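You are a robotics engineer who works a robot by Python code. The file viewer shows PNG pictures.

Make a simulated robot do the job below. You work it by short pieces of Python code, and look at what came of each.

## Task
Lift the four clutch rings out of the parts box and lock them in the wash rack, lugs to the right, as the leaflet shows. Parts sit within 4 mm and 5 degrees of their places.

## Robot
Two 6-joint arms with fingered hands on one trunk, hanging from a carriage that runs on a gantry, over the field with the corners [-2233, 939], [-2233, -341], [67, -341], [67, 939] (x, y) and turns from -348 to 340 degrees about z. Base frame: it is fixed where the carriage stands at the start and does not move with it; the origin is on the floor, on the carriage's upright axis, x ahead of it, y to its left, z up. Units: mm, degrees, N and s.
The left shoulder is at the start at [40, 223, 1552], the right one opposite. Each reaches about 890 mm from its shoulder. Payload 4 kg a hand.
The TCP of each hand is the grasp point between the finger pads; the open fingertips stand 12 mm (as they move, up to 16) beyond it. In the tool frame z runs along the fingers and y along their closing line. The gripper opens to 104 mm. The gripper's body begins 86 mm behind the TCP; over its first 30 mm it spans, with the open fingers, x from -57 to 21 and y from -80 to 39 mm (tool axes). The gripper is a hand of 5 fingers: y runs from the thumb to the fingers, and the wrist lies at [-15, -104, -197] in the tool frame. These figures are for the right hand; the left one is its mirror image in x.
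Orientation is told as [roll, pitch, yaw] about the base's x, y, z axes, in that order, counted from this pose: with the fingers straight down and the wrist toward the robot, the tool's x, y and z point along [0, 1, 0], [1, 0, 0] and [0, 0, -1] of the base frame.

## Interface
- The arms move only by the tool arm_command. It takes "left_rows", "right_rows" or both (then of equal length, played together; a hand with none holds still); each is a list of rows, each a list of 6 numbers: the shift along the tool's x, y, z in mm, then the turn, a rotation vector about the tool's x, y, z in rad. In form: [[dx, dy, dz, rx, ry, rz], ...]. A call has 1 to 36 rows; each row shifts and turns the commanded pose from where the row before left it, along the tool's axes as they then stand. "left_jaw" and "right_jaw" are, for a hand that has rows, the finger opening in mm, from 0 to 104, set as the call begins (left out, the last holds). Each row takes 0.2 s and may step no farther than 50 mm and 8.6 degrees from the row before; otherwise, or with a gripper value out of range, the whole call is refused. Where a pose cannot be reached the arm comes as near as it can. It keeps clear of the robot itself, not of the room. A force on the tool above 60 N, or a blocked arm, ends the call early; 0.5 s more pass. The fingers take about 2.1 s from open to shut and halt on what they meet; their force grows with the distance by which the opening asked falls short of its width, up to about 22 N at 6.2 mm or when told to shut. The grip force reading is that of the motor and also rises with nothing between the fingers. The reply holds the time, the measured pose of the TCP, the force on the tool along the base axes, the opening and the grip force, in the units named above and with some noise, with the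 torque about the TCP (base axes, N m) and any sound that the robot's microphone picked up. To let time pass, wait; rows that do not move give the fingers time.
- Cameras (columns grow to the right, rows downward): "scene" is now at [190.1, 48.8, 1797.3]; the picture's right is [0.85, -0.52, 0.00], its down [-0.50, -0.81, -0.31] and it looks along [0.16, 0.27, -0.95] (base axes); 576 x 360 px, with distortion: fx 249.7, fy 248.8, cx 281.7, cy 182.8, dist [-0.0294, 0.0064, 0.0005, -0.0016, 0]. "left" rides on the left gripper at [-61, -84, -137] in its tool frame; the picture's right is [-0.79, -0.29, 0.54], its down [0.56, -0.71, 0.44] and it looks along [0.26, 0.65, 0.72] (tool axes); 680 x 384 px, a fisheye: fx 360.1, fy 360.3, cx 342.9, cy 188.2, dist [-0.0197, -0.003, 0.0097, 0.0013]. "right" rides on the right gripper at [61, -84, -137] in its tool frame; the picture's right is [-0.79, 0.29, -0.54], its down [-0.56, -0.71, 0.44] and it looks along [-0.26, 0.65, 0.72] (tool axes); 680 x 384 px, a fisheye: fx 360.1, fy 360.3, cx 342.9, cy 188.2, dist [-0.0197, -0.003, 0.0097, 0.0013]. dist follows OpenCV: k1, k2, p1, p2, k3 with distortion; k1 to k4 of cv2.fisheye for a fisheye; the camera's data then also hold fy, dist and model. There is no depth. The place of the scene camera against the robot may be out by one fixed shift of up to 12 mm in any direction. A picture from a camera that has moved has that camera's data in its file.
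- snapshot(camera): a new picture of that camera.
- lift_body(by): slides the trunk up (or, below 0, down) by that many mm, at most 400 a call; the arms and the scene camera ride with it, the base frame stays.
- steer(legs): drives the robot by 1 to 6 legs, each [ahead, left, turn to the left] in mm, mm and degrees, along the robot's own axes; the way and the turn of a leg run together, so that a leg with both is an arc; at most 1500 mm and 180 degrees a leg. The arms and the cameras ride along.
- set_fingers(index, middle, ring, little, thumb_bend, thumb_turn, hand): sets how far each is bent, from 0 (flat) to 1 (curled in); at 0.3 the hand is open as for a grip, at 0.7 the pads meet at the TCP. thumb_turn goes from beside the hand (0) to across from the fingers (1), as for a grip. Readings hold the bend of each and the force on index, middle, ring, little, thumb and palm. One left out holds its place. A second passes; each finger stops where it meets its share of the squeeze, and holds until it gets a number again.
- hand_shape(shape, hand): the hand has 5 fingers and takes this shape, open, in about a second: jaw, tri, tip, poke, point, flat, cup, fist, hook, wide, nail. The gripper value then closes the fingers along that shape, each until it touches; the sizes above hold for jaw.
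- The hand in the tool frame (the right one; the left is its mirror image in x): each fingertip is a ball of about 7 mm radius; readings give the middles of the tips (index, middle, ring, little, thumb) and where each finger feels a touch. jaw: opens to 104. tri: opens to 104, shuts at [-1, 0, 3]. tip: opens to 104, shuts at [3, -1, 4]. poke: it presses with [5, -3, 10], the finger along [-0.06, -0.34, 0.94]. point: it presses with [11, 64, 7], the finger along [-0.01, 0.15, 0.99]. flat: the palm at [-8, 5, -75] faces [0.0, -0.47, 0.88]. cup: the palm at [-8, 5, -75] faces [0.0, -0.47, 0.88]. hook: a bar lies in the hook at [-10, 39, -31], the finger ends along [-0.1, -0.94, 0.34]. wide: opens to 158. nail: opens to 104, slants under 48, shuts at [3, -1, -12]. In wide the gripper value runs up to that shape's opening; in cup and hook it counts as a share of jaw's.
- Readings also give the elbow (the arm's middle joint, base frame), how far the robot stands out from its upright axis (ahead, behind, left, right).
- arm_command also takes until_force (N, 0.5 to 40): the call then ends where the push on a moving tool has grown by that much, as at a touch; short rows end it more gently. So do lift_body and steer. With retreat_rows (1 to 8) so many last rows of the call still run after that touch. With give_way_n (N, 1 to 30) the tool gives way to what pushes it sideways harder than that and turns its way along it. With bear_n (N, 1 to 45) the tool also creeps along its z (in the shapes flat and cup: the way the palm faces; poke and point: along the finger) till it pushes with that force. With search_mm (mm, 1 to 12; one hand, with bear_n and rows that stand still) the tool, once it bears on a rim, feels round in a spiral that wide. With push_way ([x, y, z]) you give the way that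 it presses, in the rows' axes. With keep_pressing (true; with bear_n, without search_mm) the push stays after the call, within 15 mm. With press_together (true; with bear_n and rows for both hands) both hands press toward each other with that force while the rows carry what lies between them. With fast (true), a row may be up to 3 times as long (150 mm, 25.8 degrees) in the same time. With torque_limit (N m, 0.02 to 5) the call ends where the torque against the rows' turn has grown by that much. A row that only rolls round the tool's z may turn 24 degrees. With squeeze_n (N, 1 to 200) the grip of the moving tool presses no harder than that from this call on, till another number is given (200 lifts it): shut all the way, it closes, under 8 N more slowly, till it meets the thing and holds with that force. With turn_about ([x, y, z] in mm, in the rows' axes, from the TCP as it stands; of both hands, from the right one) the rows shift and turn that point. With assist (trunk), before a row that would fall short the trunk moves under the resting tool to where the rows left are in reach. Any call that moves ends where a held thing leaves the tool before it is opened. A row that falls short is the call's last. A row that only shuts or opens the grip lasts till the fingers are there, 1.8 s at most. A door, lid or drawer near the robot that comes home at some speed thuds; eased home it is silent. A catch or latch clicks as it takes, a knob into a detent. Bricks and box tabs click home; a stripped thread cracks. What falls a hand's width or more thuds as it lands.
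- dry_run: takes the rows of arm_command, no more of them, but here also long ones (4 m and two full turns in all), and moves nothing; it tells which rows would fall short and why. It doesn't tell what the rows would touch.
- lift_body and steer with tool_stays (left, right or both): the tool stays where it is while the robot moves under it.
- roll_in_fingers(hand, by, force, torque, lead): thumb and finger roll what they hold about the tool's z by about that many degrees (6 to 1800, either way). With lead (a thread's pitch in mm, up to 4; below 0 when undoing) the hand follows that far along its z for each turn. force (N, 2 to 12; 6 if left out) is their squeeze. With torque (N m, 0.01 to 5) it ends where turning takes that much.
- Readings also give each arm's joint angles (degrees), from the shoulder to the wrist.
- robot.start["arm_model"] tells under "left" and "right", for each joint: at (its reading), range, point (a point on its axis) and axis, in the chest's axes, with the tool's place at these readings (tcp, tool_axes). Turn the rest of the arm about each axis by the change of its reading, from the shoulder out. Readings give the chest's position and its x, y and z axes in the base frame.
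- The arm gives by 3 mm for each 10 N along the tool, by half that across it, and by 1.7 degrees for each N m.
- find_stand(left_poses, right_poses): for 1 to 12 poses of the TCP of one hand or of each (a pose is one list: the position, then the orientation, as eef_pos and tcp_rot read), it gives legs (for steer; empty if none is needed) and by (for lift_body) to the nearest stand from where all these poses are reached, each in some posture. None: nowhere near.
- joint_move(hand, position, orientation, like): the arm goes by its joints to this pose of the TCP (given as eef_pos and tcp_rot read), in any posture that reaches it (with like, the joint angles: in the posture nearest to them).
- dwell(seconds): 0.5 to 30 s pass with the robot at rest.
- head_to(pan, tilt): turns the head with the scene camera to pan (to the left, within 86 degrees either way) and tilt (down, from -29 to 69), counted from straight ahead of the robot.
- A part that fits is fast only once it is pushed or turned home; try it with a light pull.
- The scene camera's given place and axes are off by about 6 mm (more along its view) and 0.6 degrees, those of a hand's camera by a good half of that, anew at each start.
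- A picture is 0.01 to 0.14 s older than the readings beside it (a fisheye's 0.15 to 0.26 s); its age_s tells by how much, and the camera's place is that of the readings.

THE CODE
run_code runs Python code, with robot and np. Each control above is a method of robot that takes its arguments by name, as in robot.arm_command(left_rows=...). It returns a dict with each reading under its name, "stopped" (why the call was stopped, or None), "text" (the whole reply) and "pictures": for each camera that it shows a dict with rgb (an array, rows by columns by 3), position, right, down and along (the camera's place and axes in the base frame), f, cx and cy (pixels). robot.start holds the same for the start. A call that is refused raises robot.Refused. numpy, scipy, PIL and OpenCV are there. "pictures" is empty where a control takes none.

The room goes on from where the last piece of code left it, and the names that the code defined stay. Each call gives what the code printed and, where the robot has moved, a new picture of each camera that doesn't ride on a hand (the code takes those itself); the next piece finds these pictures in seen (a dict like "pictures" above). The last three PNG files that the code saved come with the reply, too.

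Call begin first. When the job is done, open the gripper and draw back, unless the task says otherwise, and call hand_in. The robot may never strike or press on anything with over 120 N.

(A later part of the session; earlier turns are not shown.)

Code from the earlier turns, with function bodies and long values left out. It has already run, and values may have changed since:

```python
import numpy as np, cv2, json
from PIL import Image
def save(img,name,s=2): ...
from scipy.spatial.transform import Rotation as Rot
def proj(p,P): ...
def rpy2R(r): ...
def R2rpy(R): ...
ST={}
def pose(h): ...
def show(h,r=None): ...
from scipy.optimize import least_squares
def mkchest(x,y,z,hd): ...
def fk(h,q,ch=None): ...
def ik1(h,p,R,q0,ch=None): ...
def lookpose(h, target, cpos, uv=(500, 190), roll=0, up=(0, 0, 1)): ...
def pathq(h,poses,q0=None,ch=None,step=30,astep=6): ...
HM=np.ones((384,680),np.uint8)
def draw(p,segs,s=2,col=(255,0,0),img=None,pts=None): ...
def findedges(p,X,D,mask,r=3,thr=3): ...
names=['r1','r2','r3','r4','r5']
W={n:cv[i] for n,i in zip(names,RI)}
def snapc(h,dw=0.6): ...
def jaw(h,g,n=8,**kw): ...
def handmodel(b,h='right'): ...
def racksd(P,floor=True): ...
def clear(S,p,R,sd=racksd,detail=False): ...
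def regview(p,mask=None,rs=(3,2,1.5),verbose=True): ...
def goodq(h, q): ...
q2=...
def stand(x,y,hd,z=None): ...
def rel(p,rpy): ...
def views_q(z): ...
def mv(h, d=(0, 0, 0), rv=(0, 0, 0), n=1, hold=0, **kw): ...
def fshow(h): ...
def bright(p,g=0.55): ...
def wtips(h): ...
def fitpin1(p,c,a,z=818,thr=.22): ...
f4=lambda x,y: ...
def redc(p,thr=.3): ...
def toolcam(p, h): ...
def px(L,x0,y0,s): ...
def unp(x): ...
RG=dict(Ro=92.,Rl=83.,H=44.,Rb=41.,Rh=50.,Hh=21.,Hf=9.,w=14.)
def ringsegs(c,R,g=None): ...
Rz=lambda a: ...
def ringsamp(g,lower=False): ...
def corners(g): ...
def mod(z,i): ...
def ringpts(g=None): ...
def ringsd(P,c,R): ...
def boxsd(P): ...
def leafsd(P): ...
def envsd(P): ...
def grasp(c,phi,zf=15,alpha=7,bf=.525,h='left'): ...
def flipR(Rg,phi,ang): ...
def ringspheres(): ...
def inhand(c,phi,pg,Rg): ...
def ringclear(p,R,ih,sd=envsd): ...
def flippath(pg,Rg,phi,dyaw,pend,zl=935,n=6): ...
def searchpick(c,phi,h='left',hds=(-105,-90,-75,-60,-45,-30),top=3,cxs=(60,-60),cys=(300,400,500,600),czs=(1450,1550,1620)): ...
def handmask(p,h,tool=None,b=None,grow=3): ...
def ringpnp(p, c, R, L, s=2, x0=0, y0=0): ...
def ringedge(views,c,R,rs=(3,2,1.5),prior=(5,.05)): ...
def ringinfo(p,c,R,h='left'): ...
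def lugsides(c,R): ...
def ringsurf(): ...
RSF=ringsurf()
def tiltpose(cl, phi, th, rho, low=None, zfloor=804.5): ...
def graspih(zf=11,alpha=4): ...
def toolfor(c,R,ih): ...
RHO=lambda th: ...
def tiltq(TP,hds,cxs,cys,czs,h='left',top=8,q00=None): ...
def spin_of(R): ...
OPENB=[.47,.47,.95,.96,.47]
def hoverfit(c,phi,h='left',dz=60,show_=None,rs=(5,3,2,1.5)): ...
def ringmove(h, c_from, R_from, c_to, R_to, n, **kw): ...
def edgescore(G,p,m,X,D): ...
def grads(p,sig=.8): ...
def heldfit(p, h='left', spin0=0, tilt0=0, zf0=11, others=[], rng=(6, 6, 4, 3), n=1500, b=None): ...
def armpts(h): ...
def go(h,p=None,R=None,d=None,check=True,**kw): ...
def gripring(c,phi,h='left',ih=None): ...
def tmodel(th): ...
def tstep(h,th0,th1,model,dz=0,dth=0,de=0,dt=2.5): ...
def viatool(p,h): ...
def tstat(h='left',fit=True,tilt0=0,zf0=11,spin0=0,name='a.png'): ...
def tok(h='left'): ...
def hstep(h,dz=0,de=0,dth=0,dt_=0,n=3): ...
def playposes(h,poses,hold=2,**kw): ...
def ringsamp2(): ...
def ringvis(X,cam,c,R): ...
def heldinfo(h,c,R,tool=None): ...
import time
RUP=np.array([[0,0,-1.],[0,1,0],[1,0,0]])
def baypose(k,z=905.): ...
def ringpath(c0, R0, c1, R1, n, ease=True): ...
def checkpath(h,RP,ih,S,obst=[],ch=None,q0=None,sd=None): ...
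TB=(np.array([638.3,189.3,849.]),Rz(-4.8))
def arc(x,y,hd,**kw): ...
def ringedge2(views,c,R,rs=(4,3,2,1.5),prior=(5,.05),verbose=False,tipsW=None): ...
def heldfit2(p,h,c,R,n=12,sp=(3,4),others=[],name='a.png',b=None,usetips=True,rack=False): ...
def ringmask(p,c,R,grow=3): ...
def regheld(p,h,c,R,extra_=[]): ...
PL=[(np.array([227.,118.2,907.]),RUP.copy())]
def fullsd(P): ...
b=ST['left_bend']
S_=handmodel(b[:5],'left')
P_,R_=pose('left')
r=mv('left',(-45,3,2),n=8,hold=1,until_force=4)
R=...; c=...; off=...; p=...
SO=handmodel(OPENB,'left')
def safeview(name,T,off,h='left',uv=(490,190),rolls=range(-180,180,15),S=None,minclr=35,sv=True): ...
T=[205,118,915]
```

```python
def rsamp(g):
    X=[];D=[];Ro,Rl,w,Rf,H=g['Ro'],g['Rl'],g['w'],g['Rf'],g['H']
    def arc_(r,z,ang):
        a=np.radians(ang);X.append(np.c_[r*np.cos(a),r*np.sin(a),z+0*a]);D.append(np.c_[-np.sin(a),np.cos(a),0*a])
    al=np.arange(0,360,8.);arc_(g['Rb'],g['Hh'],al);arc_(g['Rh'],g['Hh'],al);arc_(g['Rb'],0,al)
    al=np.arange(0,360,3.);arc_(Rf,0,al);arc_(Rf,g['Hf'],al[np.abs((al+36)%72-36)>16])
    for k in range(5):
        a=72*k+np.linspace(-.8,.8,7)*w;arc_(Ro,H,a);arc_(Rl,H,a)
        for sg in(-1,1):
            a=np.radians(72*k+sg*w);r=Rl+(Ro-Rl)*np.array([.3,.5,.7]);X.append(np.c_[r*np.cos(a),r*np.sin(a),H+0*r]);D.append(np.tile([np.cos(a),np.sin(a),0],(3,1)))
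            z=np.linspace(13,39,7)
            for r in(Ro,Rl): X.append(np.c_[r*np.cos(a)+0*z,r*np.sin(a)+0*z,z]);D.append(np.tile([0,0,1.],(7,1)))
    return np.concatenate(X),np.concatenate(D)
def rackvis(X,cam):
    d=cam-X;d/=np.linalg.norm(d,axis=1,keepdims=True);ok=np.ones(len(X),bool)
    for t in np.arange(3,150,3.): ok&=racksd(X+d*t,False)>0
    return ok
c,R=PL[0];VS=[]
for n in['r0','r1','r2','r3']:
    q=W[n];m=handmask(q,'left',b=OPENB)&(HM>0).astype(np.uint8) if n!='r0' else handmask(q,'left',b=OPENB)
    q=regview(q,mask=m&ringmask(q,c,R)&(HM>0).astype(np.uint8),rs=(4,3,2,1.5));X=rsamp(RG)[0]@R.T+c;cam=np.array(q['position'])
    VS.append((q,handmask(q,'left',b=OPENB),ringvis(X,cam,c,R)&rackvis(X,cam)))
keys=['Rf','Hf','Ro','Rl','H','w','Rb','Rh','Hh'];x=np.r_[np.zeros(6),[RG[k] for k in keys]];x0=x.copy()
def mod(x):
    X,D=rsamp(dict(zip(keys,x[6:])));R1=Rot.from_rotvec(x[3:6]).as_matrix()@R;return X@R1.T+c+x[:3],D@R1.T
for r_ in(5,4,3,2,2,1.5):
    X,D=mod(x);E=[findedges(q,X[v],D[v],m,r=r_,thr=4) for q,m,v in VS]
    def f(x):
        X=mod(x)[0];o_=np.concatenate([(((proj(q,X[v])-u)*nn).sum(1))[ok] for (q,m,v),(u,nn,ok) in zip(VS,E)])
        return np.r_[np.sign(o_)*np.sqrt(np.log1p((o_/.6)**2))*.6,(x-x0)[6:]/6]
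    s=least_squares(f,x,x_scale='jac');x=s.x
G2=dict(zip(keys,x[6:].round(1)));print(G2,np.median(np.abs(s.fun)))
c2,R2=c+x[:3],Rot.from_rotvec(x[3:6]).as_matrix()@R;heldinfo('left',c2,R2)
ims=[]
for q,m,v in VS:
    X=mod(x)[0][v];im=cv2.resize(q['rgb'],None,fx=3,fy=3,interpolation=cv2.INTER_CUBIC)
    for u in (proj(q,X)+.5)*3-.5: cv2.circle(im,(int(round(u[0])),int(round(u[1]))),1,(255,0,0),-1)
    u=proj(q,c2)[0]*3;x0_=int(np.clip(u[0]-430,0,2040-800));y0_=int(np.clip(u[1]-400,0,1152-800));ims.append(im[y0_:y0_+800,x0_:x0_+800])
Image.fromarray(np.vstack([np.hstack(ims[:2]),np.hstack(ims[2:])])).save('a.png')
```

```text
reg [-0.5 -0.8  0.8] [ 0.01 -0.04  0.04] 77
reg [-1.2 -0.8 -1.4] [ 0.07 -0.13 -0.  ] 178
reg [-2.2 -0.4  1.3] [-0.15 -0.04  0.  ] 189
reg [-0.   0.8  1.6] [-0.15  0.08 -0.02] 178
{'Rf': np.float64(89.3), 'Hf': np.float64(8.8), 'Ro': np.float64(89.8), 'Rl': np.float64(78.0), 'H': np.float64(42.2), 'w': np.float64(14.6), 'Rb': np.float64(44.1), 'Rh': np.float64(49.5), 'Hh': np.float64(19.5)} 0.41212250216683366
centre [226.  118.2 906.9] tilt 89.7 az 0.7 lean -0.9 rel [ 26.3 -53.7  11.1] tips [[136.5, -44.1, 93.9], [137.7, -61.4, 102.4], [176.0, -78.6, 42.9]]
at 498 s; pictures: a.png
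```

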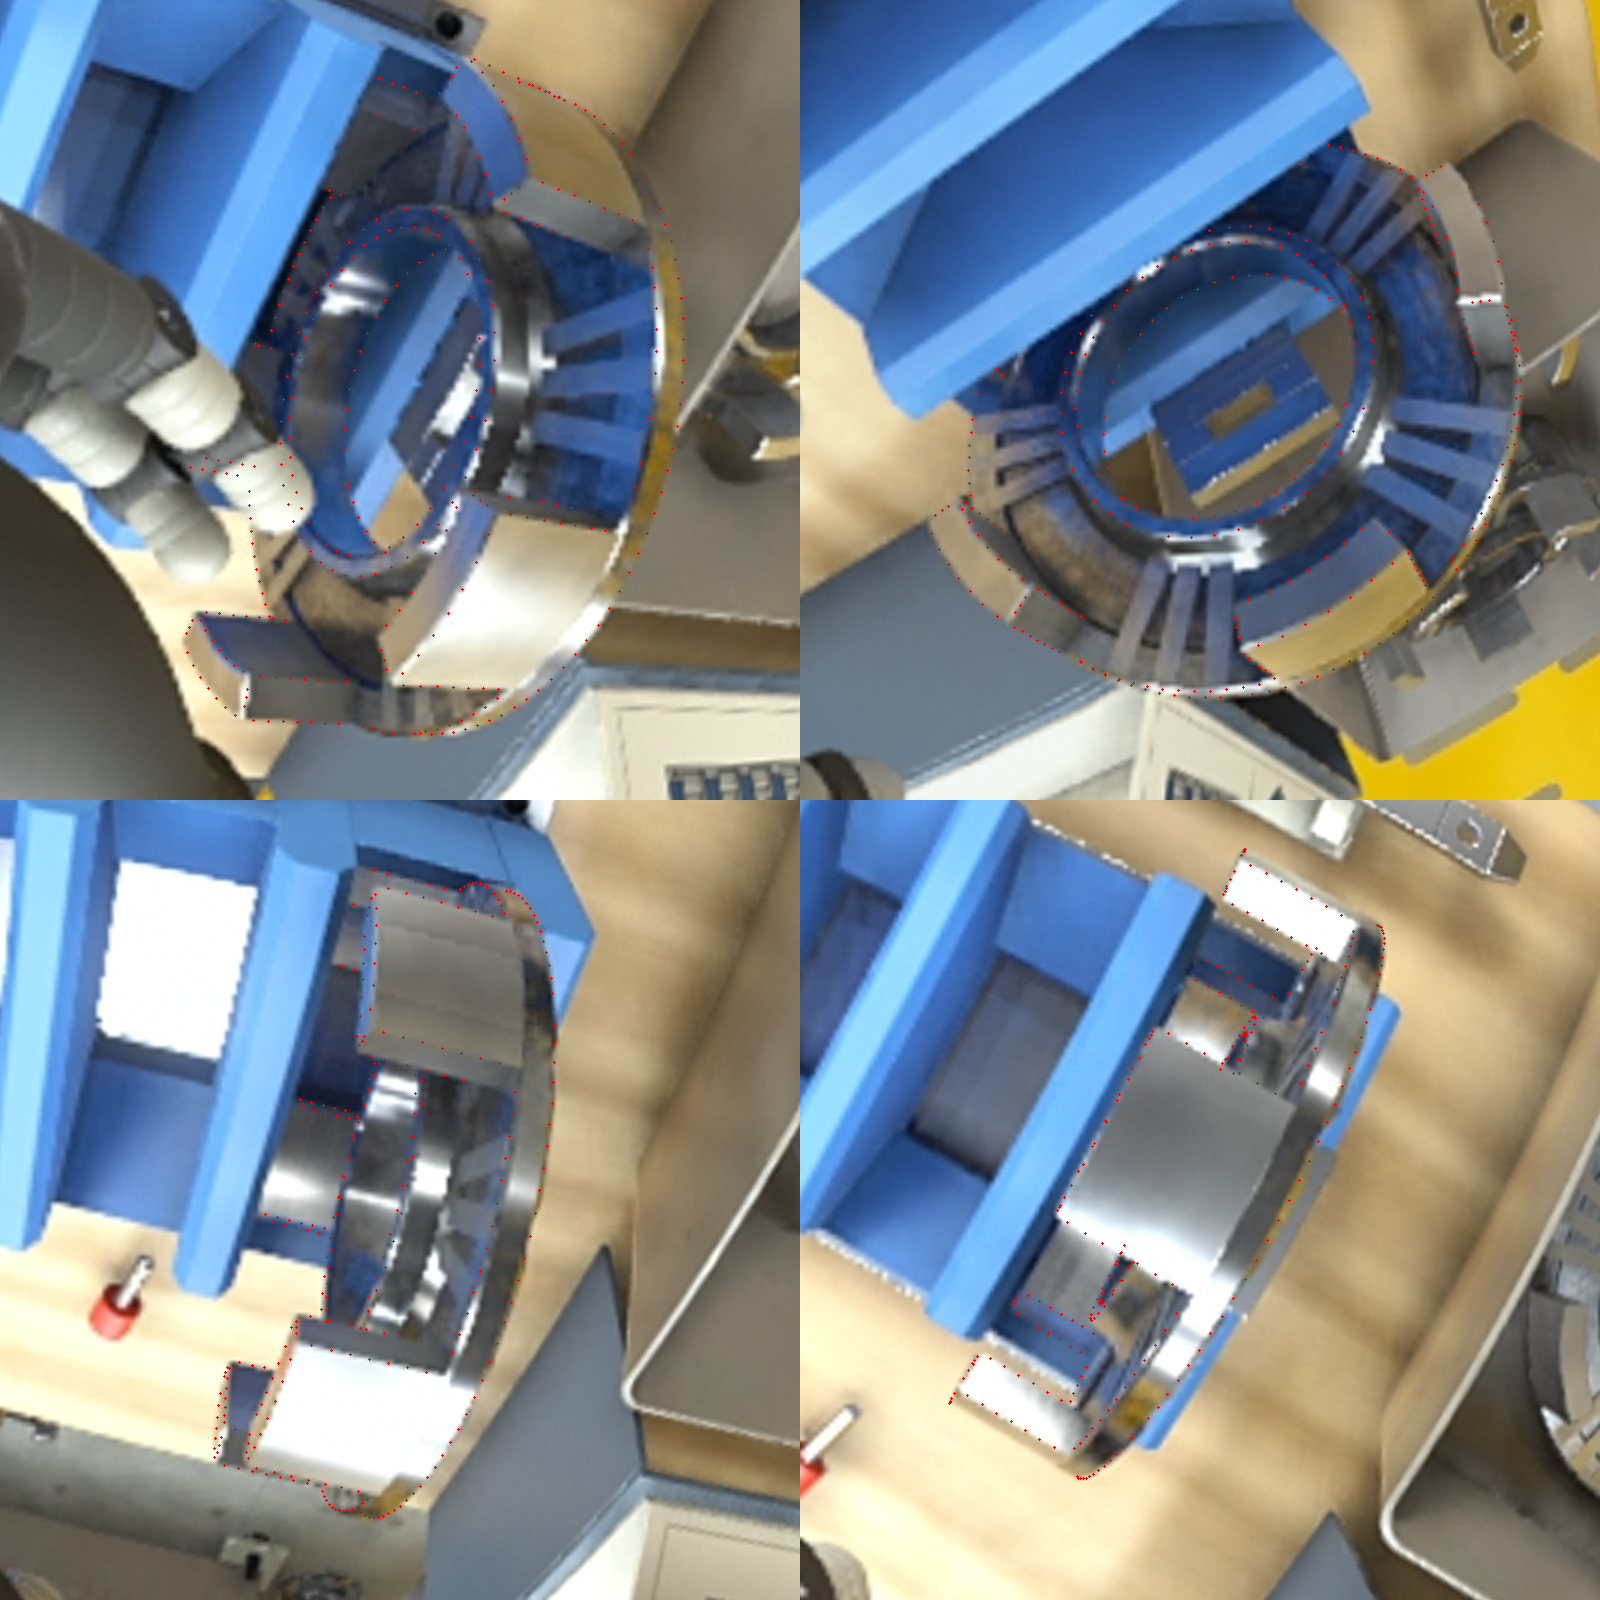

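```python
PL[0]=(c2,R2);RG0=dict(RG);RG.update({k:float(v) for k,v in G2.items()});RG['Ro']=89.6;RG['Rf']=89.4
RX2,RD2=rsamp(RG)
def RHOF(th): return float(np.interp(th,[0,10,20,30,40,50,90],[88.6,87,79,66,50,40,40]))
def flo(cl,phi,th,rhof=RHOF): return tiltpose(cl,phi,th,rhof(th),None,zfloor=cl[2])
cl=np.array([440.2,189.3,805.]);phi=75.
IH=graspih(10.5,4)
SG=handmodel([.55,.55,.95,.96,.51],'left');LB=(np.array([638.3,189.3,805.]),Rz(36))
def boxsd2(P): return np.minimum.reduce([np.where(P[:,2]<812,99,envsd(P)),ringsd(P,*TB),ringsd(P,*LB)])
TP=[]
for th in[0,10,20,30,40,50,60,70,80]:
    a,b=flo(cl,phi,th);pt,Rt=toolfor(a,b,IH);TP.append((pt,Rt));X=RSF@b.T+a;X=X[X[:,2]>825]
    print(th,a.round(),pt.round(),'ring',boxsd2(X).min().round(),clear(SO if th==0 else SG,pt,Rt,lambda P:np.minimum.reduce([envsd(P),ringsd(P,*TB),ringsd(P,*LB)]),True))
TP.append(toolfor(a+[0,0,50],Rz(75)@RUP,IH));TP.append(toolfor(np.array([450,190,1040.]),Rz(35)@RUP,IH))
TP=[(TP[0][0]+[0,0,120],TP[0][1])]+TP
o=tiltq(TP,[-45,-60,-75,-90],[-150,-100,-50,0,50],[150,220,290,360],[1520,1570,1610],top=8)
```

```text
0 [440. 189. 805.] [457. 254. 817.] ring 18.0 {'index': 4.6, 'middle': 4.3, 'ring': 34.0, 'little': 38.5, 'thumb': -9.1, 'palm': -0.3, 'wrist': 5.0}
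10 [440. 190. 820.] [456. 251. 844.] ring 14.0 {'index': 25.8, 'middle': 26.0, 'ring': 51.2, 'little': 57.0, 'thumb': 6.0, 'palm': 39.9, 'wrist': 44.9}
20 [441. 193. 835.] [456. 250. 870.] ring 16.0 {'index': 46.9, 'middle': 47.1, 'ring': 65.0, 'little': 64.3, 'thumb': 16.8, 'palm': 75.6, 'wrist': 82.9}
30 [443. 200. 849.] [456. 249. 893.] ring 19.0 {'index': 66.4, 'middle': 66.7, 'ring': 77.6, 'little': 77.2, 'thumb': 25.1, 'palm': 96.5, 'wrist': 116.2}
40 [445. 207. 862.] [455. 248. 914.] ring 20.0 {'index': 70.7, 'middle': 75.1, 'ring': 89.8, 'little': 87.7, 'thumb': 35.1, 'palm': 102.6, 'wrist': 144.6}
50 [445. 206. 873.] [452. 238. 932.] ring 21.0 {'index': 80.2, 'middle': 84.7, 'ring': 97.6, 'little': 89.7, 'thumb': 58.9, 'palm': 107.7, 'wrist': 163.6}
60 [441. 193. 882.] [446. 215. 945.] ring 21.0 {'index': 85.7, 'middle': 78.6, 'ring': 79.3, 'little': 85.9, 'thumb': 90.6, 'palm': 86.9, 'wrist': 138.7}
70 [438. 180. 888.] [440. 191. 955.] ring 18.0 {'index': 61.9, 'middle': 55.4, 'ring': 56.9, 'little': 64.6, 'thumb': 110.6, 'palm': 63.8, 'wrist': 86.4}
80 [434. 166. 892.] [433. 165. 960.] ring 13.0 {'index': 38.1, 'middle': 32.4, 'ring': 35.9, 'little': 45.8, 'thumb': 88.5, 'palm': 41.3, 'wrist': 29.5}
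left 5.7 -75 -50 290 1570 [-45.  53.   0.  88. 126. -22. -96.] [-20.  26.   0.  90.  22. -78. -29.] [  13.    7.    0.   54.  -19. -109.  -34.] [ -12.    1.    0.   98.  -46. -103.  -74.]
left 5.6 -60 -100 220 1520 [-35.  60.   0.  88. 115. -37. -87.] [-10.  26.   0.  91.  20. -88. -44.] [  17.    3.    0.   58.  -33. -109.  -48.] [ -7.  -0.   0. 103. -50. -98. -91.]
left 3.8 -60 -100 150 1520 [ -43.   65.    0.   80.  138.  -38. -108.] [-22.  36.   0.  96.  29. -80. -40.] [   6.    8.    0.   72.  -29. -111.  -51.] [-18.   7.   0. 112. -42. -98. -88.]
left 3.3 -75 -50 220 1570 [ -51.   56.    0.   79.  154.  -28. -123.] [-32.  32.   0.  95.  26. -71. -25.] [   1.   10.    0.   69.  -16. -112.  -34.] [ -23.    5.    0.  107.  -41. -102.  -71.]
left 3.1 -60 -50 220 1570 [-33.  48.   0.  87. 102. -37. -86.] [-12.  18.   0.  87.  12. -82. -45.] [  15.   -2.    0.   52.  -34. -104.  -41.] [-12.  -8.   0.  98. -57. -90. -84.]
left 2.5 -75 0 290 1570 [-49.  48.   0.  98. 106. -16. -80.] [-22.  20.   0.  95.  15. -81. -27.] [  10.    2.    0.   60.  -23. -113.  -32.] [ -14.   -7.    0.  100.  -54. -101.  -74.]
left 1.5 -60 -50 150 1520 [ -51.   67.    0.   90.  144.  -29. -112.] [-27.  31.   0. 104.  23. -82. -37.] [   1.    3.    0.   78.  -33. -113.  -50.] [-22.  -3.   0. 115. -51. -95. -90.]
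left 1.3 -60 -50 220 1520 [-43.  60.   0.  98. 110. -28. -81.] [-15.  21.   0.  98.  15. -90. -42.] [  12.   -2.    0.   66.  -37. -113.  -47.] [-11.  -9.   0. 106. -58. -95. -92.]
at 498 s; pictures: none, as the robot has not moved
```

```python
LA=(np.array([440.2,189.3,805.5]),Rz(75));LB=(np.array([638.3,189.3,805.5]),Rz(36));TB=(np.array([638.3,189.3,849.]),Rz(67.2))
IH=graspih(10,4)
def sdwith(obs): return lambda P:np.minimum.reduce([envsd(P)]+[ringsd(P,*o_) for o_ in obs])
def RHOT(th): return float(np.interp(th,[0,5,15,25,90],[88.6,87,81,79,79]))
TP=[toolfor(TB[0]+[0,0,110],TB[1],IH),toolfor(*TB,IH)];print('grip67',clear(SO,*TP[1],sdwith([LA]),True))
for th in[0,20,40,60,80]:
    a,b=tiltpose(LB[0],36,th,RHOT(th),LB);pt,Rt=toolfor(a,b,IH);TP.append((pt,Rt));X=RSF@b.T+a
    print(th,a.round(),pt.round(),'ring',sdwith([LA])(X).min().round(),round(clear(SO if th==0 else SG,pt,Rt,sdwith([LA,LB])),1))
TP.append(toolfor(a+[0,0,40],Rz(36)@RUP,IH));TP.append(toolfor(np.array([560,170,1040.]),Rz(10)@RUP,IH))
o=tiltq(TP,[-45,-60,-75,-90,-105],[-40,10,60],[150,230,310,390,470],[1480,1545,1610],top=10)
```

```text
grip67 {'index': 48.1, 'middle': 47.8, 'ring': 48.6, 'little': 47.4, 'thumb': 3.5, 'palm': 42.4, 'wrist': 48.7}
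0 [638. 189. 850.] [692. 229. 861.] ring 21.0 8.8
20 [641. 191. 878.] [688. 226. 912.] ring 27.0 40.9
40 [629. 183. 903.] [664. 209. 954.] ring 23.0 89.1
60 [610. 169. 921.] [628. 183. 985.] ring 11.0 87.3
80 [587. 152. 931.] [586. 152. 998.] ring -1.0 65.7
at 498 s; pictures: none, as the robot has not moved
```

```python
def scanq(TP,hds,cxs,cys,czs,h='left',top=5,start=None,seeds=None):
    out=[];start=len(TP)//2 if start is None else start;sg=1 if h=='left' else -1
    seeds=seeds or [[0,20,0,70,0,-70,-50.*sg],[0,20,0,70,0,-70,60.*sg]]
    for hd in hds:
      for cx in cxs:
        for cy in cys:
          for cz in czs:
            ch=mkchest(cx,cy,cz,hd);sh=ch[0]+ch[1]@[40,223*sg,0]
            if max(np.linalg.norm(p+R@[15*sg,-104,-197]-sh) for p,R in TP)>690: continue
            for q0 in seeds:
                q,e=ik1(h,*TP[start],np.array(q0,float),ch)
                if e<1 and q[5]<0: break
            else: continue
            qs={start:q};ms={start:goodq(h,q)}
            for rng_ in(range(start+1,len(TP)),range(start-1,-1,-1)):
                q=qs[start]
                for k in rng_:
                    qn,e=ik1(h,*TP[k],q,ch);ms[k]=goodq(h,qn) if e<1 and np.abs(qn-q).max()<75 else -min(e,99)-1;qs[k]=q=qn
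            m=[ms[k] for k in range(len(TP))];out.append((min(m),hd,cx,cy,cz,np.round(m).astype(int).tolist(),[qs[k] for k in range(len(TP))]))
    out.sort(key=lambda t:-t[0])
    for t in out[:top]: print(round(t[0],1),*t[1:6],t[6][0].round(),t[6][-1].round())
    return out
t0=time.time()
for ph in(36,-36):
    TP=[]
    for th in[0,15,30,45,60,77]:
        a,b=tiltpose(LB[0],ph,th,76 if th>20 else 88-th*.5,LB);TP.append(toolfor(a,b,IH))
    TP.append(toolfor(a+[0,0,40],Rz(ph)@RUP,IH));TP.append(toolfor(np.array([580,189,1030.]),Rz(ph*.3)@RUP,IH))
    print(ph);o=scanq(TP,[-60,-75,-90,-105],[10,62],[100,180,260,340,420,500],[1400,1470,1540,1610])
print(time.time()-t0)
```

```text
36
8.2 -75 62 340 1470 [21, 49, 44, 29, 11, 10, 8, 13] [   9.   47.    0.   36.   93.  -82. -123.] [ -15.   -1.    0.  117.  -50.  -95. -103.]
7.0 -75 62 260 1470 [25, 33, 14, 21, 19, 9, 7, 17] [  -5.   52.    0.   40.  104.  -80. -128.] [-30.   5.   0. 127. -45. -94. -96.]
3.3 -75 62 500 1400 [25, 28, 19, 8, 4, 8, 6, 3] [  27.   41.    0.   40.   77.  -87. -106.] [  15.   -8.    0.   98.  -58. -101. -111.]
0.4 -75 10 340 1400 [19, 46, 37, 37, 7, 0, 0, 6] [  14.   53.    0.   34.   93.  -90. -121.] [  -9.   14.    0.  125.  -38. -109. -107.]
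-2.4 -60 62 180 1470 [-2, 40, 44, 31, 15, 18, 11, 11] [  22.   43.    0.   22.   76.  -90. -139.] [ -30.   -3.    0.  128.  -48.  -80. -110.]
-36
-20.0 -60 62 260 1400 [-20, -19, 3, 21, 12, 9, 8, -1] [  38.   22.    0.   36.   22. -115. -172.] [ -23.  -10.    0.  140.  -41.  -77. -143.]
-100 -60 62 180 1470 [-100, -100, -53, -16, 12, 4, -9, 10] [ -66.  123.    0.  102.  129.  -39. -157.] [ -46.    9.    0.  134.  -38.  -63. -113.]
10.349205732345581
at 498 s; pictures: none, as the robot has not moved
```

```python
show('left')
TP=[toolfor(TB[0]+[0,0,110],TB[1],IH),toolfor(*TB,IH),toolfor(TB[0],Rz(50),IH)]
for th in[0,15,30,45,60,77]:
    a,b=tiltpose(LB[0],36,th,76 if th>20 else 88-th*.5,LB);TP.append(toolfor(a,b,IH))
TP.append(toolfor(a+[0,0,40],Rz(33)@RUP,IH));TP.append(toolfor(np.array([610,189,1025.]),Rz(15)@RUP,IH))
o=scanq(TP,[-70,-75,-80],[62],[280,310,340,370],[1440,1470,1500],top=6)
```

```text
left pos [155.5, 55.7, 1068.0] rot [3.6, 31.9, 155.2] F [0.4, 0.5, -0.9] M [0.01, -0.01, -0.02] gap 58.0 gf 0.0 J [-19.4, 54.2, 0.0, 92.5, 59.2, -69.6, -96.4] stopped None
10.4 -70 62 340 1470 [17, 48, 39, 11, 40, 36, 21, 11, 13, 10, 14] [-43.  82.   0.  89. 147. -31. -96.] [  -7.   -1.    0.  110.  -49.  -94. -103.]
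5.8 -70 62 370 1440 [8, 48, 45, 30, 36, 30, 14, 6, 9, 8, 11] [-45.  90.   0.  91. 156. -28. -98.] [  -1.   -3.    0.  109.  -52.  -98. -108.]
-4.1 -70 62 310 1470 [-4, 44, 40, 19, 43, 42, 25, 11, 12, 12, 18] [ -50.   86.    0.   85.  164.  -33. -111.] [ -12.    2.    0.  114.  -47.  -95. -102.]
-4.6 -75 62 370 1470 [-5, 44, 39, 13, 45, 42, 24, 10, 10, 11, 16] [ -49.   86.    0.   85.  164.  -29. -108.] [ -6.   4.   0. 109. -46. -99. -99.]
-12.7 -70 62 340 1440 [-13, 43, 47, 31, 41, 36, 18, 5, 8, 10, 14] [ -48.   91.    0.   87.  164.  -31. -106.] [  -5.   -0.    0.  114.  -50.  -98. -107.]
-15.4 -70 62 280 1470 [-15, 40, 40, 23, 48, 41, 31, 12, 12, 14, 20] [ -51.   84.    0.   81.  164.  -37. -114.] [ -17.    5.    0.  118.  -45.  -95. -100.]
at 498 s; pictures: none, as the robot has not moved
```

```python
pr,rr=rel((260,470,-330),(0,0,0));Rh=rpy2R([0,30,-20+ST['robot x, y, heading'][2]-60])
print(pr,R2rpy(Rh));qs,w,j=pathq('left',[(pr,Rh)]);print(qs[-1].round(),w,j,min(goodq('left',q) for q in qs))
go('left',d=(0,0,70),quiet=True);go('left',pr,Rh)
arc(62,340,-70);stand(62,340,-70,1470)
```

```text
[  48.74  126.14 1277.6 ] [  0.  30. 170.]
[-23.  86.   0. 131.  77. -76. -38.] 57.55519105916918 18.655895428988572 12.766378223915552
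bad path 57.63792203137307 7.185942709691673 [-23.  86.   0. 131.  77. -76. -38.] 48.68511894933973 85.73942653292278
Traceback (most recent call last):
  File "code116", line 3, in <module>
    go('left',d=(0,0,70),quiet=True);go('left',pr,Rh)
                                     ~~^^^^^^^^^^^^^^
  File "code83", line 12, in go
    print('bad path',w,j,qs[-1].round(),np.abs(qs[:,5]).min(),qs[:,1].min());raise Short()
                                                                             ^^^^^^^^^^^^^
Short
at 499 s; pictures: scene
```

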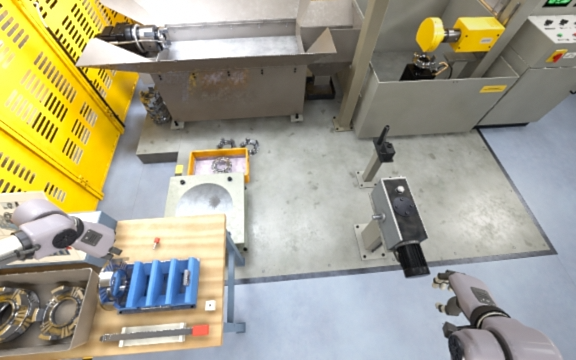

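```python
arc(62,340,-70);show('left')
ph_,Rh_=toolfor(TB[0]+[0,0,90],Rz(55),IH)
dzc=ST['chest position'][2]-1470
qs,w,j=pathq('left',[(ph_+[0,0,dzc],Rh_)]);print(qs[-1].round(),w,j,min(goodq('left',q) for q in qs),dzc)
go('left',ph_+[0,0,dzc],Rh_);stand(62,340,-70,1470)
p=snapc('left');save(p['rgb'],'a.png',2)
```

```text
[] None [56.3, 341.5, -70.5] 502.3
left pos [712.9, 261.9, 1136.9] rot [3.5, 31.9, -165.2] F [0.0, -1.1, 0.5] M [0.0, -0.02, -0.03] gap 58.0 gf 0.1 J [-39.9, 83.2, 0.0, 104.4, 77.9, -49.4, -82.4] stopped None
[-25.  67.   0.  80. 121. -53. -93.] 3.4739275696372896e-13 4.486089888650426 28.892602939857206 138.0
left pos [677.7, 242.9, 1089.3] rot [0.0, -4.0, -125.1] F [0.4, 0.0, -0.6] M [-0.04, -0.02, 0.0] gap 58.0 gf 0.1 J [-24.6, 67.2, 0.0, 79.3, 120.4, -53.4, -92.8] stopped None
[] None
[] None
[61.2, 337.8, -70.6] [62.9, 336.0, 1471.3]
left pos [681.9, 240.8, 951.5] rot [0.1, -4.0, -125.2] F [-0.7, 0.0, -0.1] M [-0.07, -0.01, -0.01] gap 58.0 gf 0.0 J [-24.7, 67.2, 0.0, 79.4, 120.4, -53.4, -92.8] stopped None
right pos [-116.3, -151.0, 1072.0] rot [0.0, 0.0, -70.5] F [-1.5, 0.2, -0.3] M [0.01, 0.02, -0.04] gap 28.5 gf 0.0 J [-12.8, 22.1, 0.0, 131.0, 14.3, -79.3, 14.5] stopped None
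at 509 s; pictures: scene, a.png
```

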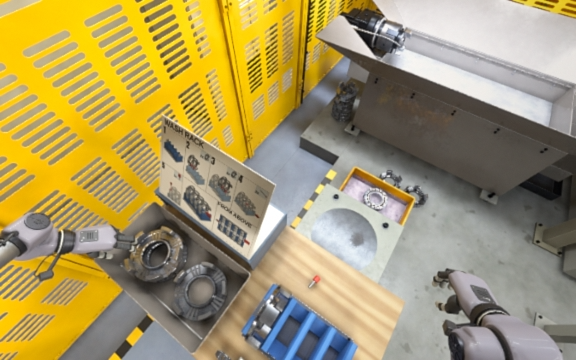

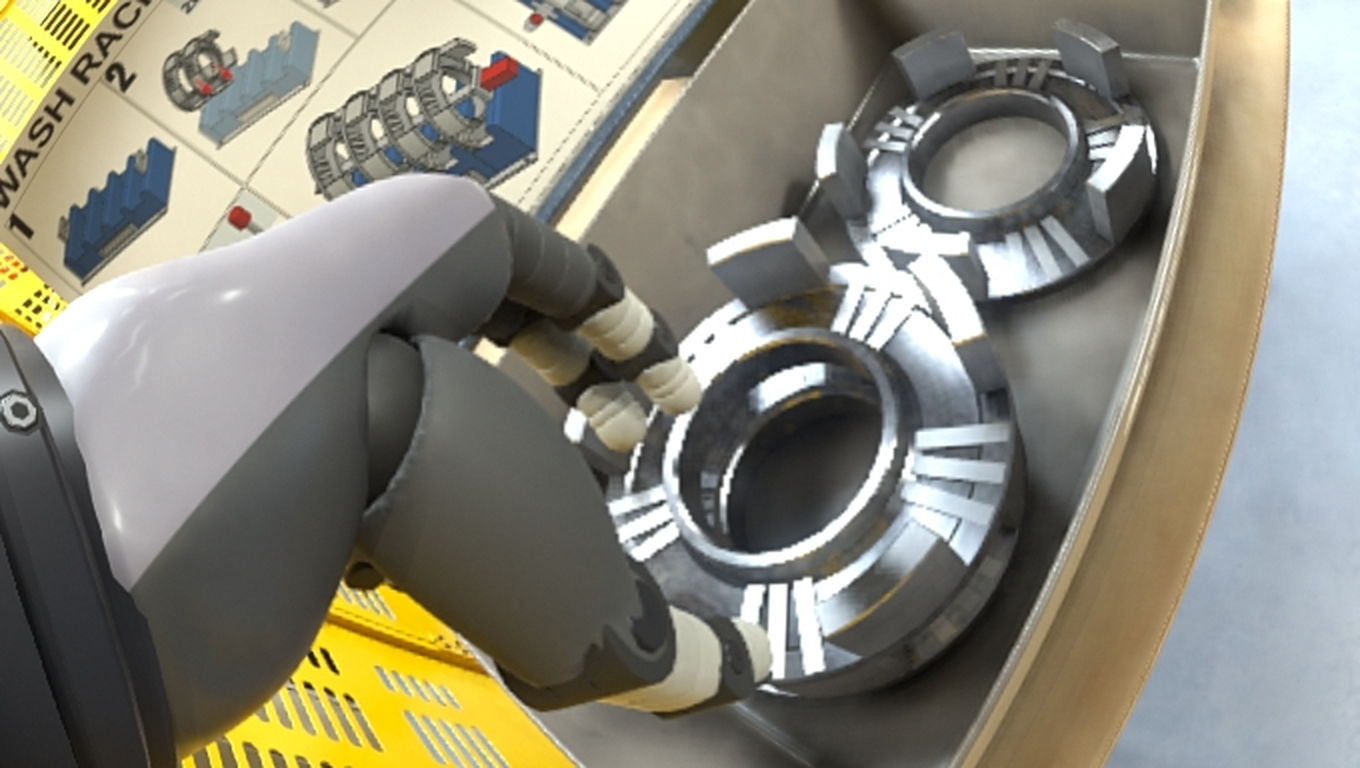

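```python
m=handmask(p,'left',b=OPENB)
cB,RB,sc=ringedge2([(p,m)],TB[0],TB[1],rs=(6,4,3,2,1.5),prior=(8,.03),verbose=True);print(cB.round(1),spin_of(RB),RB[:,2].round(3))
cA,RA,sc=ringedge2([(p,m&ringmask(p,cB,RB))],LA[0],LA[1],rs=(6,4,3,2,1.5),prior=(8,.03),verbose=True);print(cA.round(1),spin_of(RA),RA[:,2].round(3))
def dots(q,c,R,occ=[],s=4,im=None,col=(255,0,0)):
    X=RX2@R.T+c;cam=np.array(q['position']);v=ringvis(X,cam,c,R)
    for o_ in occ: v&=ringvis(X,cam,*o_)
    im=cv2.resize(q['rgb'],None,fx=s,fy=s,interpolation=cv2.INTER_CUBIC) if im is None else im
    for u in (proj(q,X[v])+.5)*s-.5: cv2.circle(im,(int(round(u[0])),int(round(u[1]))),2 if s>3 else 1,col,-1)
    return im
def cropat(im,q,P,s,half):
    u=proj(q,P)[0]*s;x0=int(np.clip(u[0]-half,0,im.shape[1]-2*half));y0=int(np.clip(u[1]-half,0,im.shape[0]-2*half));return im[y0:y0+2*half,x0:x0+2*half]
i1=cropat(dots(p,*LB,occ=[(cB,RB)],im=dots(p,cB,RB,col=(0,255,0))),p,cB,4,480)
q=W['r0'];i2=cropat(dots(q,*LB,occ=[(cB,RB)],s=8,im=dots(q,cB,RB,s=8,col=(0,255,0))),q,cB,8,480)
Image.fromarray(np.hstack([i1,i2])).save('a.png')
```

```text
n 275 inl 179 med 0.48
[638.2 189.8 849. ] 67.28516676812491 [0.01 0.   1.  ]
n 346 inl 253 med 0.26
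[443.6 190.8 805.7] 76.03691323701783 [-0. -0.  1.]
at 509 s; pictures: a.png
```

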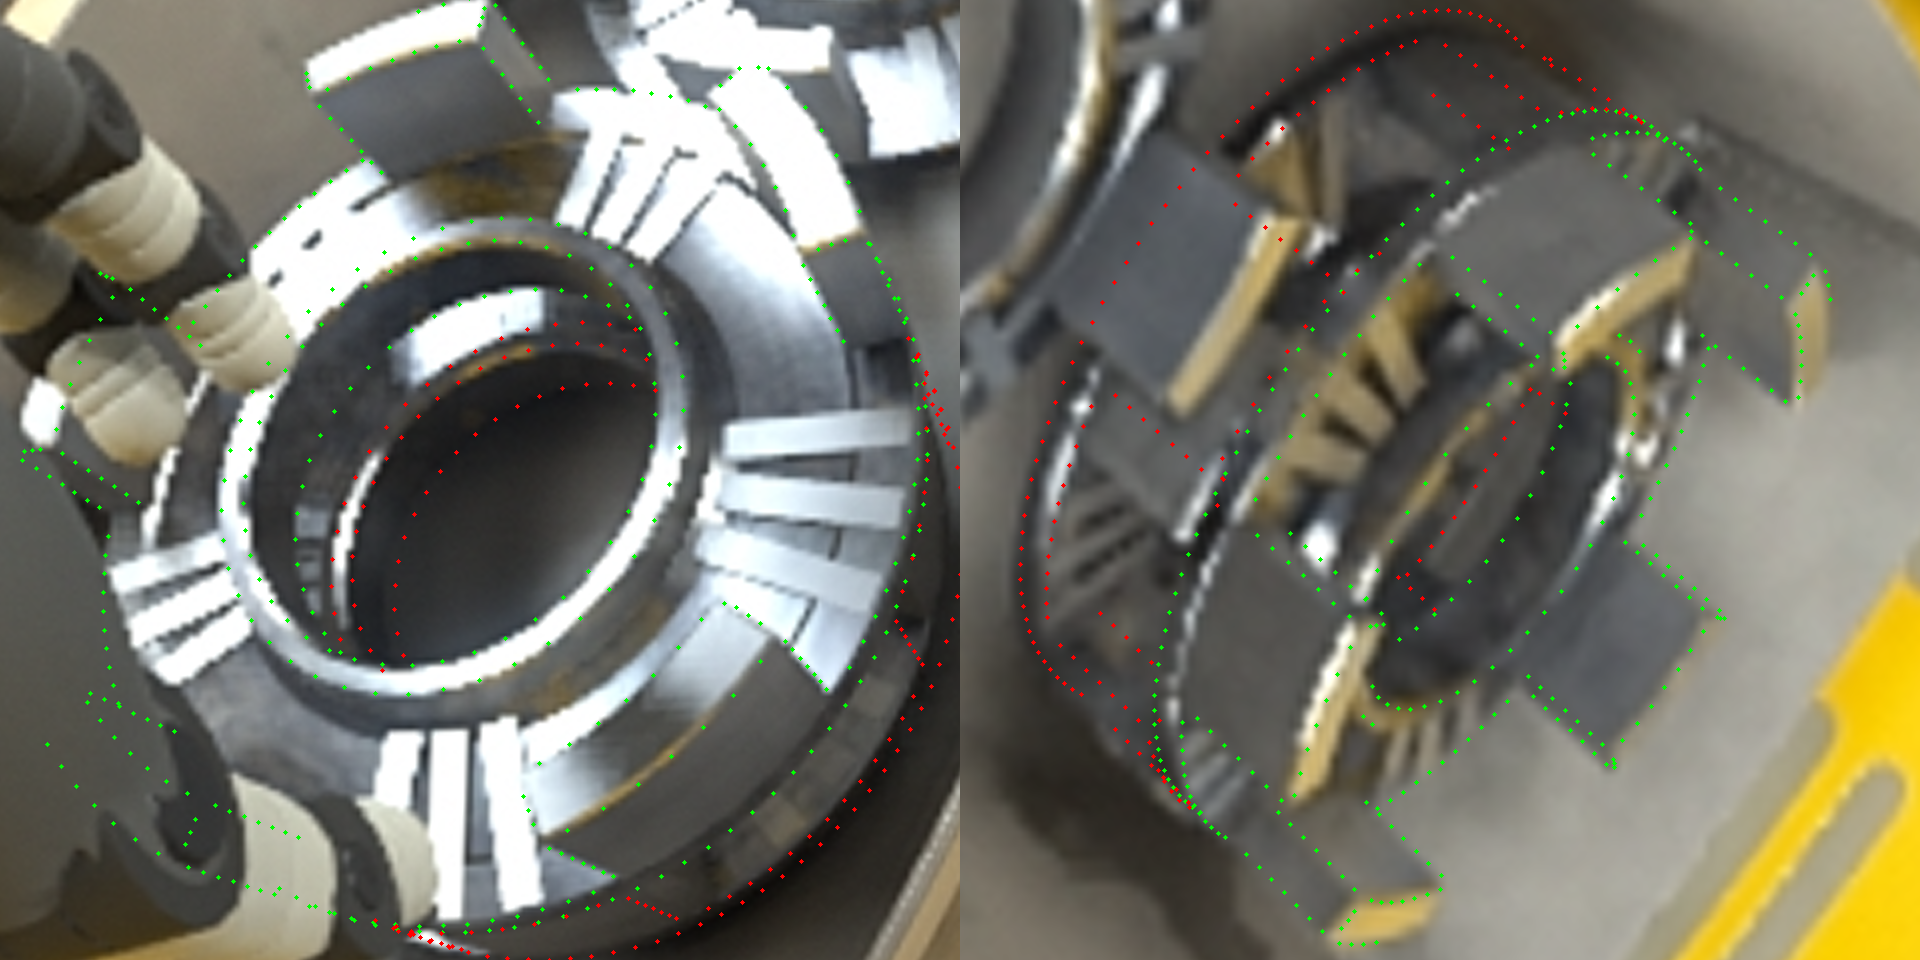

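```python
TB=(cB,Rz(spin_of(RB)));LA=(np.r_[cA[:2],805.5],Rz(spin_of(RA)))
print(list(W.keys()))
def shiftcam(q,d): q=dict(q);q['position']=np.array(q['position'])-d;return q
def fitlevel(views,c,phi,occ,rs=(6,4,3,2,1.5)):
    x=np.array([c[0],c[1],phi]);V=[]
    for q,m in views:
        X=RX2@Rz(phi).T+c;cam=np.array(q['position']);v=ringvis(X,cam,c,Rz(phi))
        for o_ in occ: v&=ringvis(X,cam,*o_)
        V.append(v)
    mod=lambda x,v:(RX2[v]@Rz(x[2]).T+[x[0],x[1],c[2]],RD2[v]@Rz(x[2]).T)
    for r_ in rs:
        E=[findedges(q,*mod(x,v),m,r=r_,thr=4) for (q,m),v in zip(views,V)]
        res=lambda x:np.concatenate([(((proj(q,mod(x,v)[0])-u)*nn).sum(1))[ok] for (q,m),v,(u,nn,ok) in zip(views,V,E)])
        x=least_squares(lambda x:np.sign(res(x))*np.sqrt(np.log1p((res(x)/.6)**2)),x).x
    return x,(np.abs(res(x))<.6).sum()
q=W['r0'];mq=handmask(q,'left',b=OPENB);x,sc=fitlevel([(q,mq)],TB[0],spin_of(TB[1]),[]);print(x,sc);q=shiftcam(q,np.r_[x[:2]-TB[0][:2],0])
for ph in(30,36,42,48):
    print(ph,*fitlevel([(p,m),(q,mq&ringmask(q,*LA,grow=0))],LB[0],ph,[TB]))
```

```text
['r1', 'r2', 'r3', 'r4', 'r5', 'p1', 'p2', 'p1r', 'p2r', 'q1', 'q2', 'q3', 'q5', 'b1', 'b2', 'b3', 'r0']
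[634.89 189.16  67.27] 217
30 [640.12 187.53  31.75] 138
36 [639.91 187.37  37.28] 137
42 [640.03 187.37  43.18] 148
48 [640.08 187.37  43.27] 145
at 509 s; pictures: none, as the robot has not moved
```

```python
OBS=[LA,LB,TB]
def fullsd(P): return np.minimum.reduce([envsd(P)]+[ringsd(P,*o_) for o_ in PL+OBS])
go('left',d=(0,0,40),quiet=True)
q2=safeview('s1',[600,170,840],(-170,10,230),minclr=25,sv=False)
if q2 is not None:
    m2=handmask(q2,'left',b=OPENB);x,sc=fitlevel([(q2,m2)],TB[0],spin_of(TB[1]),[]);print(x,sc);q2=shiftcam(q2,np.r_[x[:2]-TB[0][:2],0])
    for ph in(30,36,42,48): print(ph,*fitlevel([(q2,m2&ringmask(q2,*LA,grow=0))],np.array([640,187.4,805.5]),ph,[TB]))
    Image.fromarray(cropat(dots(q2,np.array([640,187.4,805.5]),Rz(43),occ=[TB],s=5),q2,TB[0],5,600)).save('a.png')
show('left')
```

```text
bad path 500.7616021780329 22.76988579060061 [  27.   35.    0.    2.  164. -115.  -70.] 60.54804244177671 34.87367905062871
Traceback (most recent call last):
  File "code120", line 3, in <module>
    go('left',d=(0,0,40),quiet=True)
    ~~^^^^^^^^^^^^^^^^^^^^^^^^^^^^^^
  File "code83", line 12, in go
    print('bad path',w,j,qs[-1].round(),np.abs(qs[:,5]).min(),qs[:,1].min());raise Short()
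                                                                             ^^^^^^^^^^^^^
Short
at 509 s; pictures: none, as the robot has not moved
```

```python
print(ST['left_joint angles'],ST['chest position'],ST['chest axes'],pose('left'),fk('left',ST['left_joint angles'])[:2])
```

```text
[-24.7, 67.2, 0.0, 79.4, 120.4, -53.4, -92.8] [62.9, 336.0, 1471.3] [[0.3324, -0.9431, 0.0], [0.9431, 0.3324, 0.0], [0.0, 0.0, 1.0]] (array([681.9, 240.8, 951.4]), array([[ 0.53,  0.85,  0.04],
       [-0.85,  0.53,  0.05],
       [ 0.02, -0.06,  1.  ]])) (array([681.33, 241.25, 952.17]), array([[ 0.82, -0.57, -0.04],
       [-0.58, -0.82, -0.06],
       [-0.  ,  0.07, -1.  ]]))
at 509 s; pictures: none, as the robot has not moved
```

```python
import types,builtins
used={}
for n_,f_ in list(globals().items()):
    if isinstance(f_,types.FunctionType) and f_.__code__.co_filename.startswith('code'):
        def names(co):
            import dis
            s=set(i.argval for i in dis.get_instructions(co) if i.opname=='LOAD_GLOBAL')
            for k in co.co_consts:
                if isinstance(k,types.CodeType): s|=names(k)
            return s
        for g_ in names(f_.__code__):
            if g_ in globals() and not callable(globals()[g_]) and not isinstance(globals()[g_],types.ModuleType): used.setdefault(g_,[]).append(n_)
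print({k:v[:4] for k,v in used.items()})
```

```text
{'robot': ['snap', 'jm', 'snapc', 'jaw'], 'RB': ['rpy2R', 'R2rpy'], 'ST': ['upd', 'pose', 'show', 'chest'], 'AX': ['fk_c'], 'AM': ['fk_c', 'ik1', 'margin', 'ikall'], 'PT': ['fk_c'], 'IDX': ['ik1', 'margin'], 'CAM': ['toolfromcam', 'toolcam'], 'nrm': ['leafview'], 'ey': ['leafview'], 'ex': ['leafview'], 'TL': ['leafview'], 'W': ['view', 't2', 't3', 'safeview'], 'o': ['leafres', 'planeof'], 'e1': ['leafres', 'planeof'], 'e2': ['leafres', 'planeof'], 'E': ['f'], 'VS': ['f'], 'x0': ['f'], 'ALL': ['views_of'], 'COR': ['snapc', 'toolcam'], 'bs': ['tipof'], 'FT': ['tipof'], 'BT': ['handmodel'], 'JT': ['handmodel'], 'RK': ['racksd', 'regview', 'regheld'], 'HM': ['regview', 'regheld'], 'PC0': ['pinsd'], 'PAx': ['pinsd'], 'QV': ['views_q'], 'RG': ['ringpts', 'ringpnp', 'ringedge', 'lugsides'], 'c': ['mod'], 'R': ['mod'], 'keys': ['mod'], 'RS': ['ringclear'], 'RSF': ['tiltpose', 'checkpath', 'ringmask'], 'OPENB': ['hoverfit', 'gripring'], 'IH': ['hoverfit', 'heldfit', 'gripring', 'tstep'], 'PHI': ['tmodel'], 'LA': ['tmodel', 'tstat'], 'TAX': ['tstep', 'tstat', 'tok', 'hstep'], 'EAX': ['tstep', 'tstat', 'tok', 'hstep'], 'RD2': ['ringedge2', 'fitlevel'], 'RX2': ['ringedge2', 'heldfit2', 'dots', 'fitlevel'], 'RSEG': ['heldfit2'], 'RUP': ['baypose'], 'BAYX': ['baypose'], 'OBS': ['fullsd'], 'PL': ['fullsd'], 'SO': ['safeview'], 'TB': ['boxsd2'], 'LB': ['boxsd2']}
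at 509 s; pictures: none, as the robot has not moved
```

```python
def rpy2R(r): return Rot.from_euler('xyz',r,degrees=True).as_matrix()@np.array([[0,1,0],[1,0,0],[0,0,-1.]])
def R2rpy(R): return Rot.from_matrix(R@np.array([[0,1,0],[1,0,0],[0,0,-1.]]).T).as_euler('xyz',degrees=True)
RB=np.array([[0,1,0],[1,0,0],[0,0,-1.]])
print(pose('left')[1].round(2))
go('left',d=(0,0,30),quiet=True)
q2=safeview('s1',[600,170,840],(-150,20,240),minclr=25,sv=False)
if q2 is not None:
    m2=handmask(q2,'left',b=OPENB);x,sc=fitlevel([(q2,m2)],TB[0],spin_of(TB[1]),[]);print(x,sc);q2=shiftcam(q2,np.r_[x[:2]-TB[0][:2],0])
    for ph in(30,36,42,48): print(ph,*fitlevel([(q2,m2&ringmask(q2,*LA,grow=0))],np.array([640,187.4,805.5]),ph,[TB]))
    Image.fromarray(cropat(dots(q2,np.array([640,187.4,805.5]),Rz(43),occ=[TB],s=3),q2,TB[0],3,500)).save('a.png')
show('left')
```

```text
[[ 0.82 -0.57 -0.04]
 [-0.57 -0.82 -0.06]
 [ 0.    0.07 -1.  ]]
[639.7  190.62  67.27] 253
30 [639.86 186.83  28.09] 73
36 [639.93 187.14  35.85] 78
42 [639.93 186.99  43.45] 79
48 [640.05 187.25  48.97] 82
left pos [569.6, 120.7, 975.8] rot [40.6, 44.0, -114.7] F [0.2, 0.6, -0.4] M [-0.01, 0.0, 0.0] gap 58.0 gf 0.0 J [-10.3, 3.4, 0.0, 108.3, -19.2, -76.1, -68.8] stopped None
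at 514 s; pictures: scene, a.png
```

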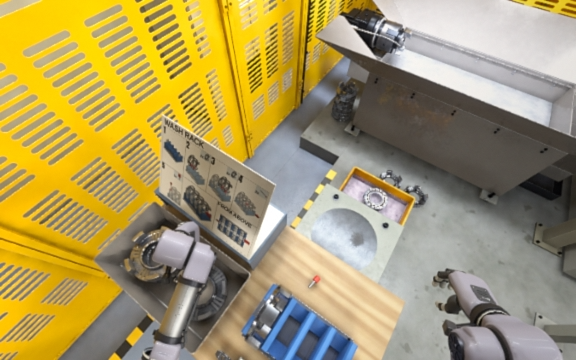

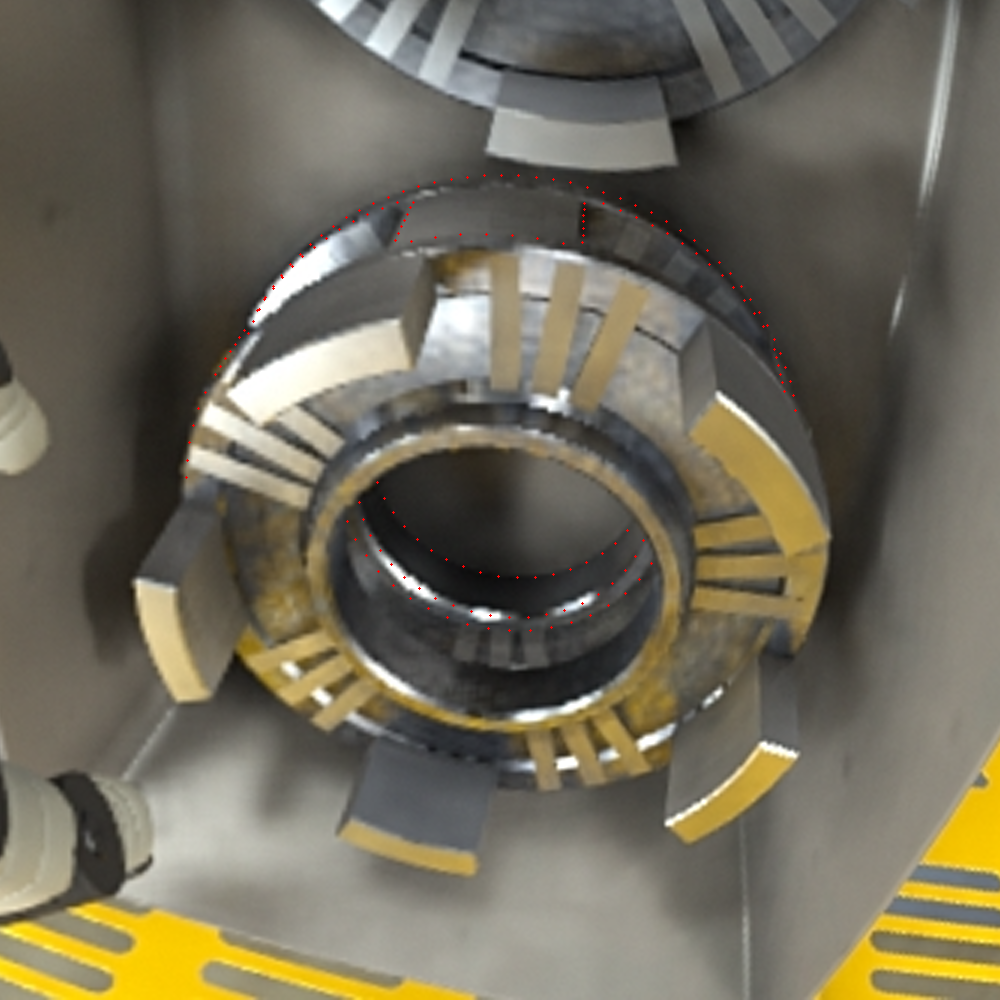

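```python
LB=(np.array([640,187.2,805.8]),Rz(43.5));OBS=[LA,LB,TB]
for ph in(43.5,40):
  for rho in(80,74,66,58):
    out=[]
    for th in(45,60,70,77,82):
        a,b=tiltpose(LB[0],ph,th,rho,LB);X=RSF@b.T+a;out.append((th,int(boxsd(X).min()),int(ringsd(X,*LA).min()),int(X[:,2].min())))
    print(ph,rho,out)
TP=[toolfor(TB[0]+[0,0,70],TB[1],IH),toolfor(*TB,IH),toolfor(TB[0],Rz(55),IH)]
for th in[0,15,30,45,60,77]:
    a,b=tiltpose(LB[0],43.5,th,72 if th>20 else 88-th*.5,LB);TP.append(toolfor(a,b,IH))
TP.append(toolfor(a+[10,10,40],Rz(33)@RUP,IH));TP.append(toolfor(np.array([610,189,1025.]),Rz(15)@RUP,IH))
o=scanq(TP,[-65,-70.6],[61],[310,337,360],[1471,1500],top=6)
```

```text
43.5 80 [(45, 13, 23, 845), (60, 3, 22, 844), (70, -1, 20, 844), (77, 0, 19, 844), (82, -1, 18, 843)]
43.5 74 [(45, 17, 26, 845), (60, 7, 25, 845), (70, 1, 23, 845), (77, -1, 21, 844), (82, -1, 20, 844)]
43.5 66 [(45, 21, 27, 836), (60, 12, 26, 840), (70, 6, 25, 842), (77, 1, 24, 843), (82, 0, 23, 844)]
43.5 58 [(45, 24, 28, 828), (60, 16, 26, 835), (70, 10, 25, 838), (77, 6, 24, 840), (82, 4, 23, 841)]
40 80 [(45, 15, 23, 846), (60, 5, 21, 846), (70, 0, 19, 846), (77, -1, 18, 845), (82, -1, 17, 845)]
40 74 [(45, 18, 26, 845), (60, 9, 24, 846), (70, 3, 22, 846), (77, 0, 21, 846), (82, -1, 20, 846)]
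40 66 [(45, 22, 28, 836), (60, 13, 26, 840), (70, 7, 25, 843), (77, 4, 24, 844), (82, 1, 23, 845)]
40 58 [(45, 24, 27, 828), (60, 17, 24, 835), (70, 12, 22, 838), (77, 8, 20, 840), (82, 5, 19, 841)]
9.7 -70.6 61 360 1471 [37, 51, 43, 26, 44, 37, 20, 10, 10, 14, 14] [-29.  65.   0.  86. 116. -39. -80.] [  -4.   -1.    0.  107.  -50.  -95. -103.]
9.3 -70.6 61 337 1471 [32, 47, 44, 28, 47, 41, 22, 9, 9, 14, 16] [-34.  68.   0.  85. 125. -37. -87.] [  -8.    1.    0.  110.  -48.  -95. -102.]
8.8 -65 61 310 1471 [40, 53, 42, 25, 40, 34, 19, 10, 12, 10, 9] [-26.  63.   0.  85. 112. -45. -81.] [  -8.   -4.    0.  110.  -52.  -90. -107.]
8.4 -70.6 61 310 1471 [27, 43, 44, 30, 51, 46, 26, 10, 8, 13, 19] [-39.  72.   0.  83. 137. -36. -97.] [ -12.    3.    0.  114.  -46.  -95. -101.]
5.9 -65 61 337 1471 [46, 54, 41, 22, 37, 31, 17, 11, 13, 8, 6] [-20.  59.   0.  86. 104. -48. -76.] [  -4.   -6.    0.  106.  -54.  -89. -107.]
3.7 -65 61 360 1471 [50, 53, 40, 15, 36, 28, 16, 12, 12, 6, 4] [-16.  55.   0.  85.  97. -52. -73.] [  -0.   -8.    0.  102.  -55.  -89. -107.]
at 514 s; pictures: none, as the robot has not moved
```

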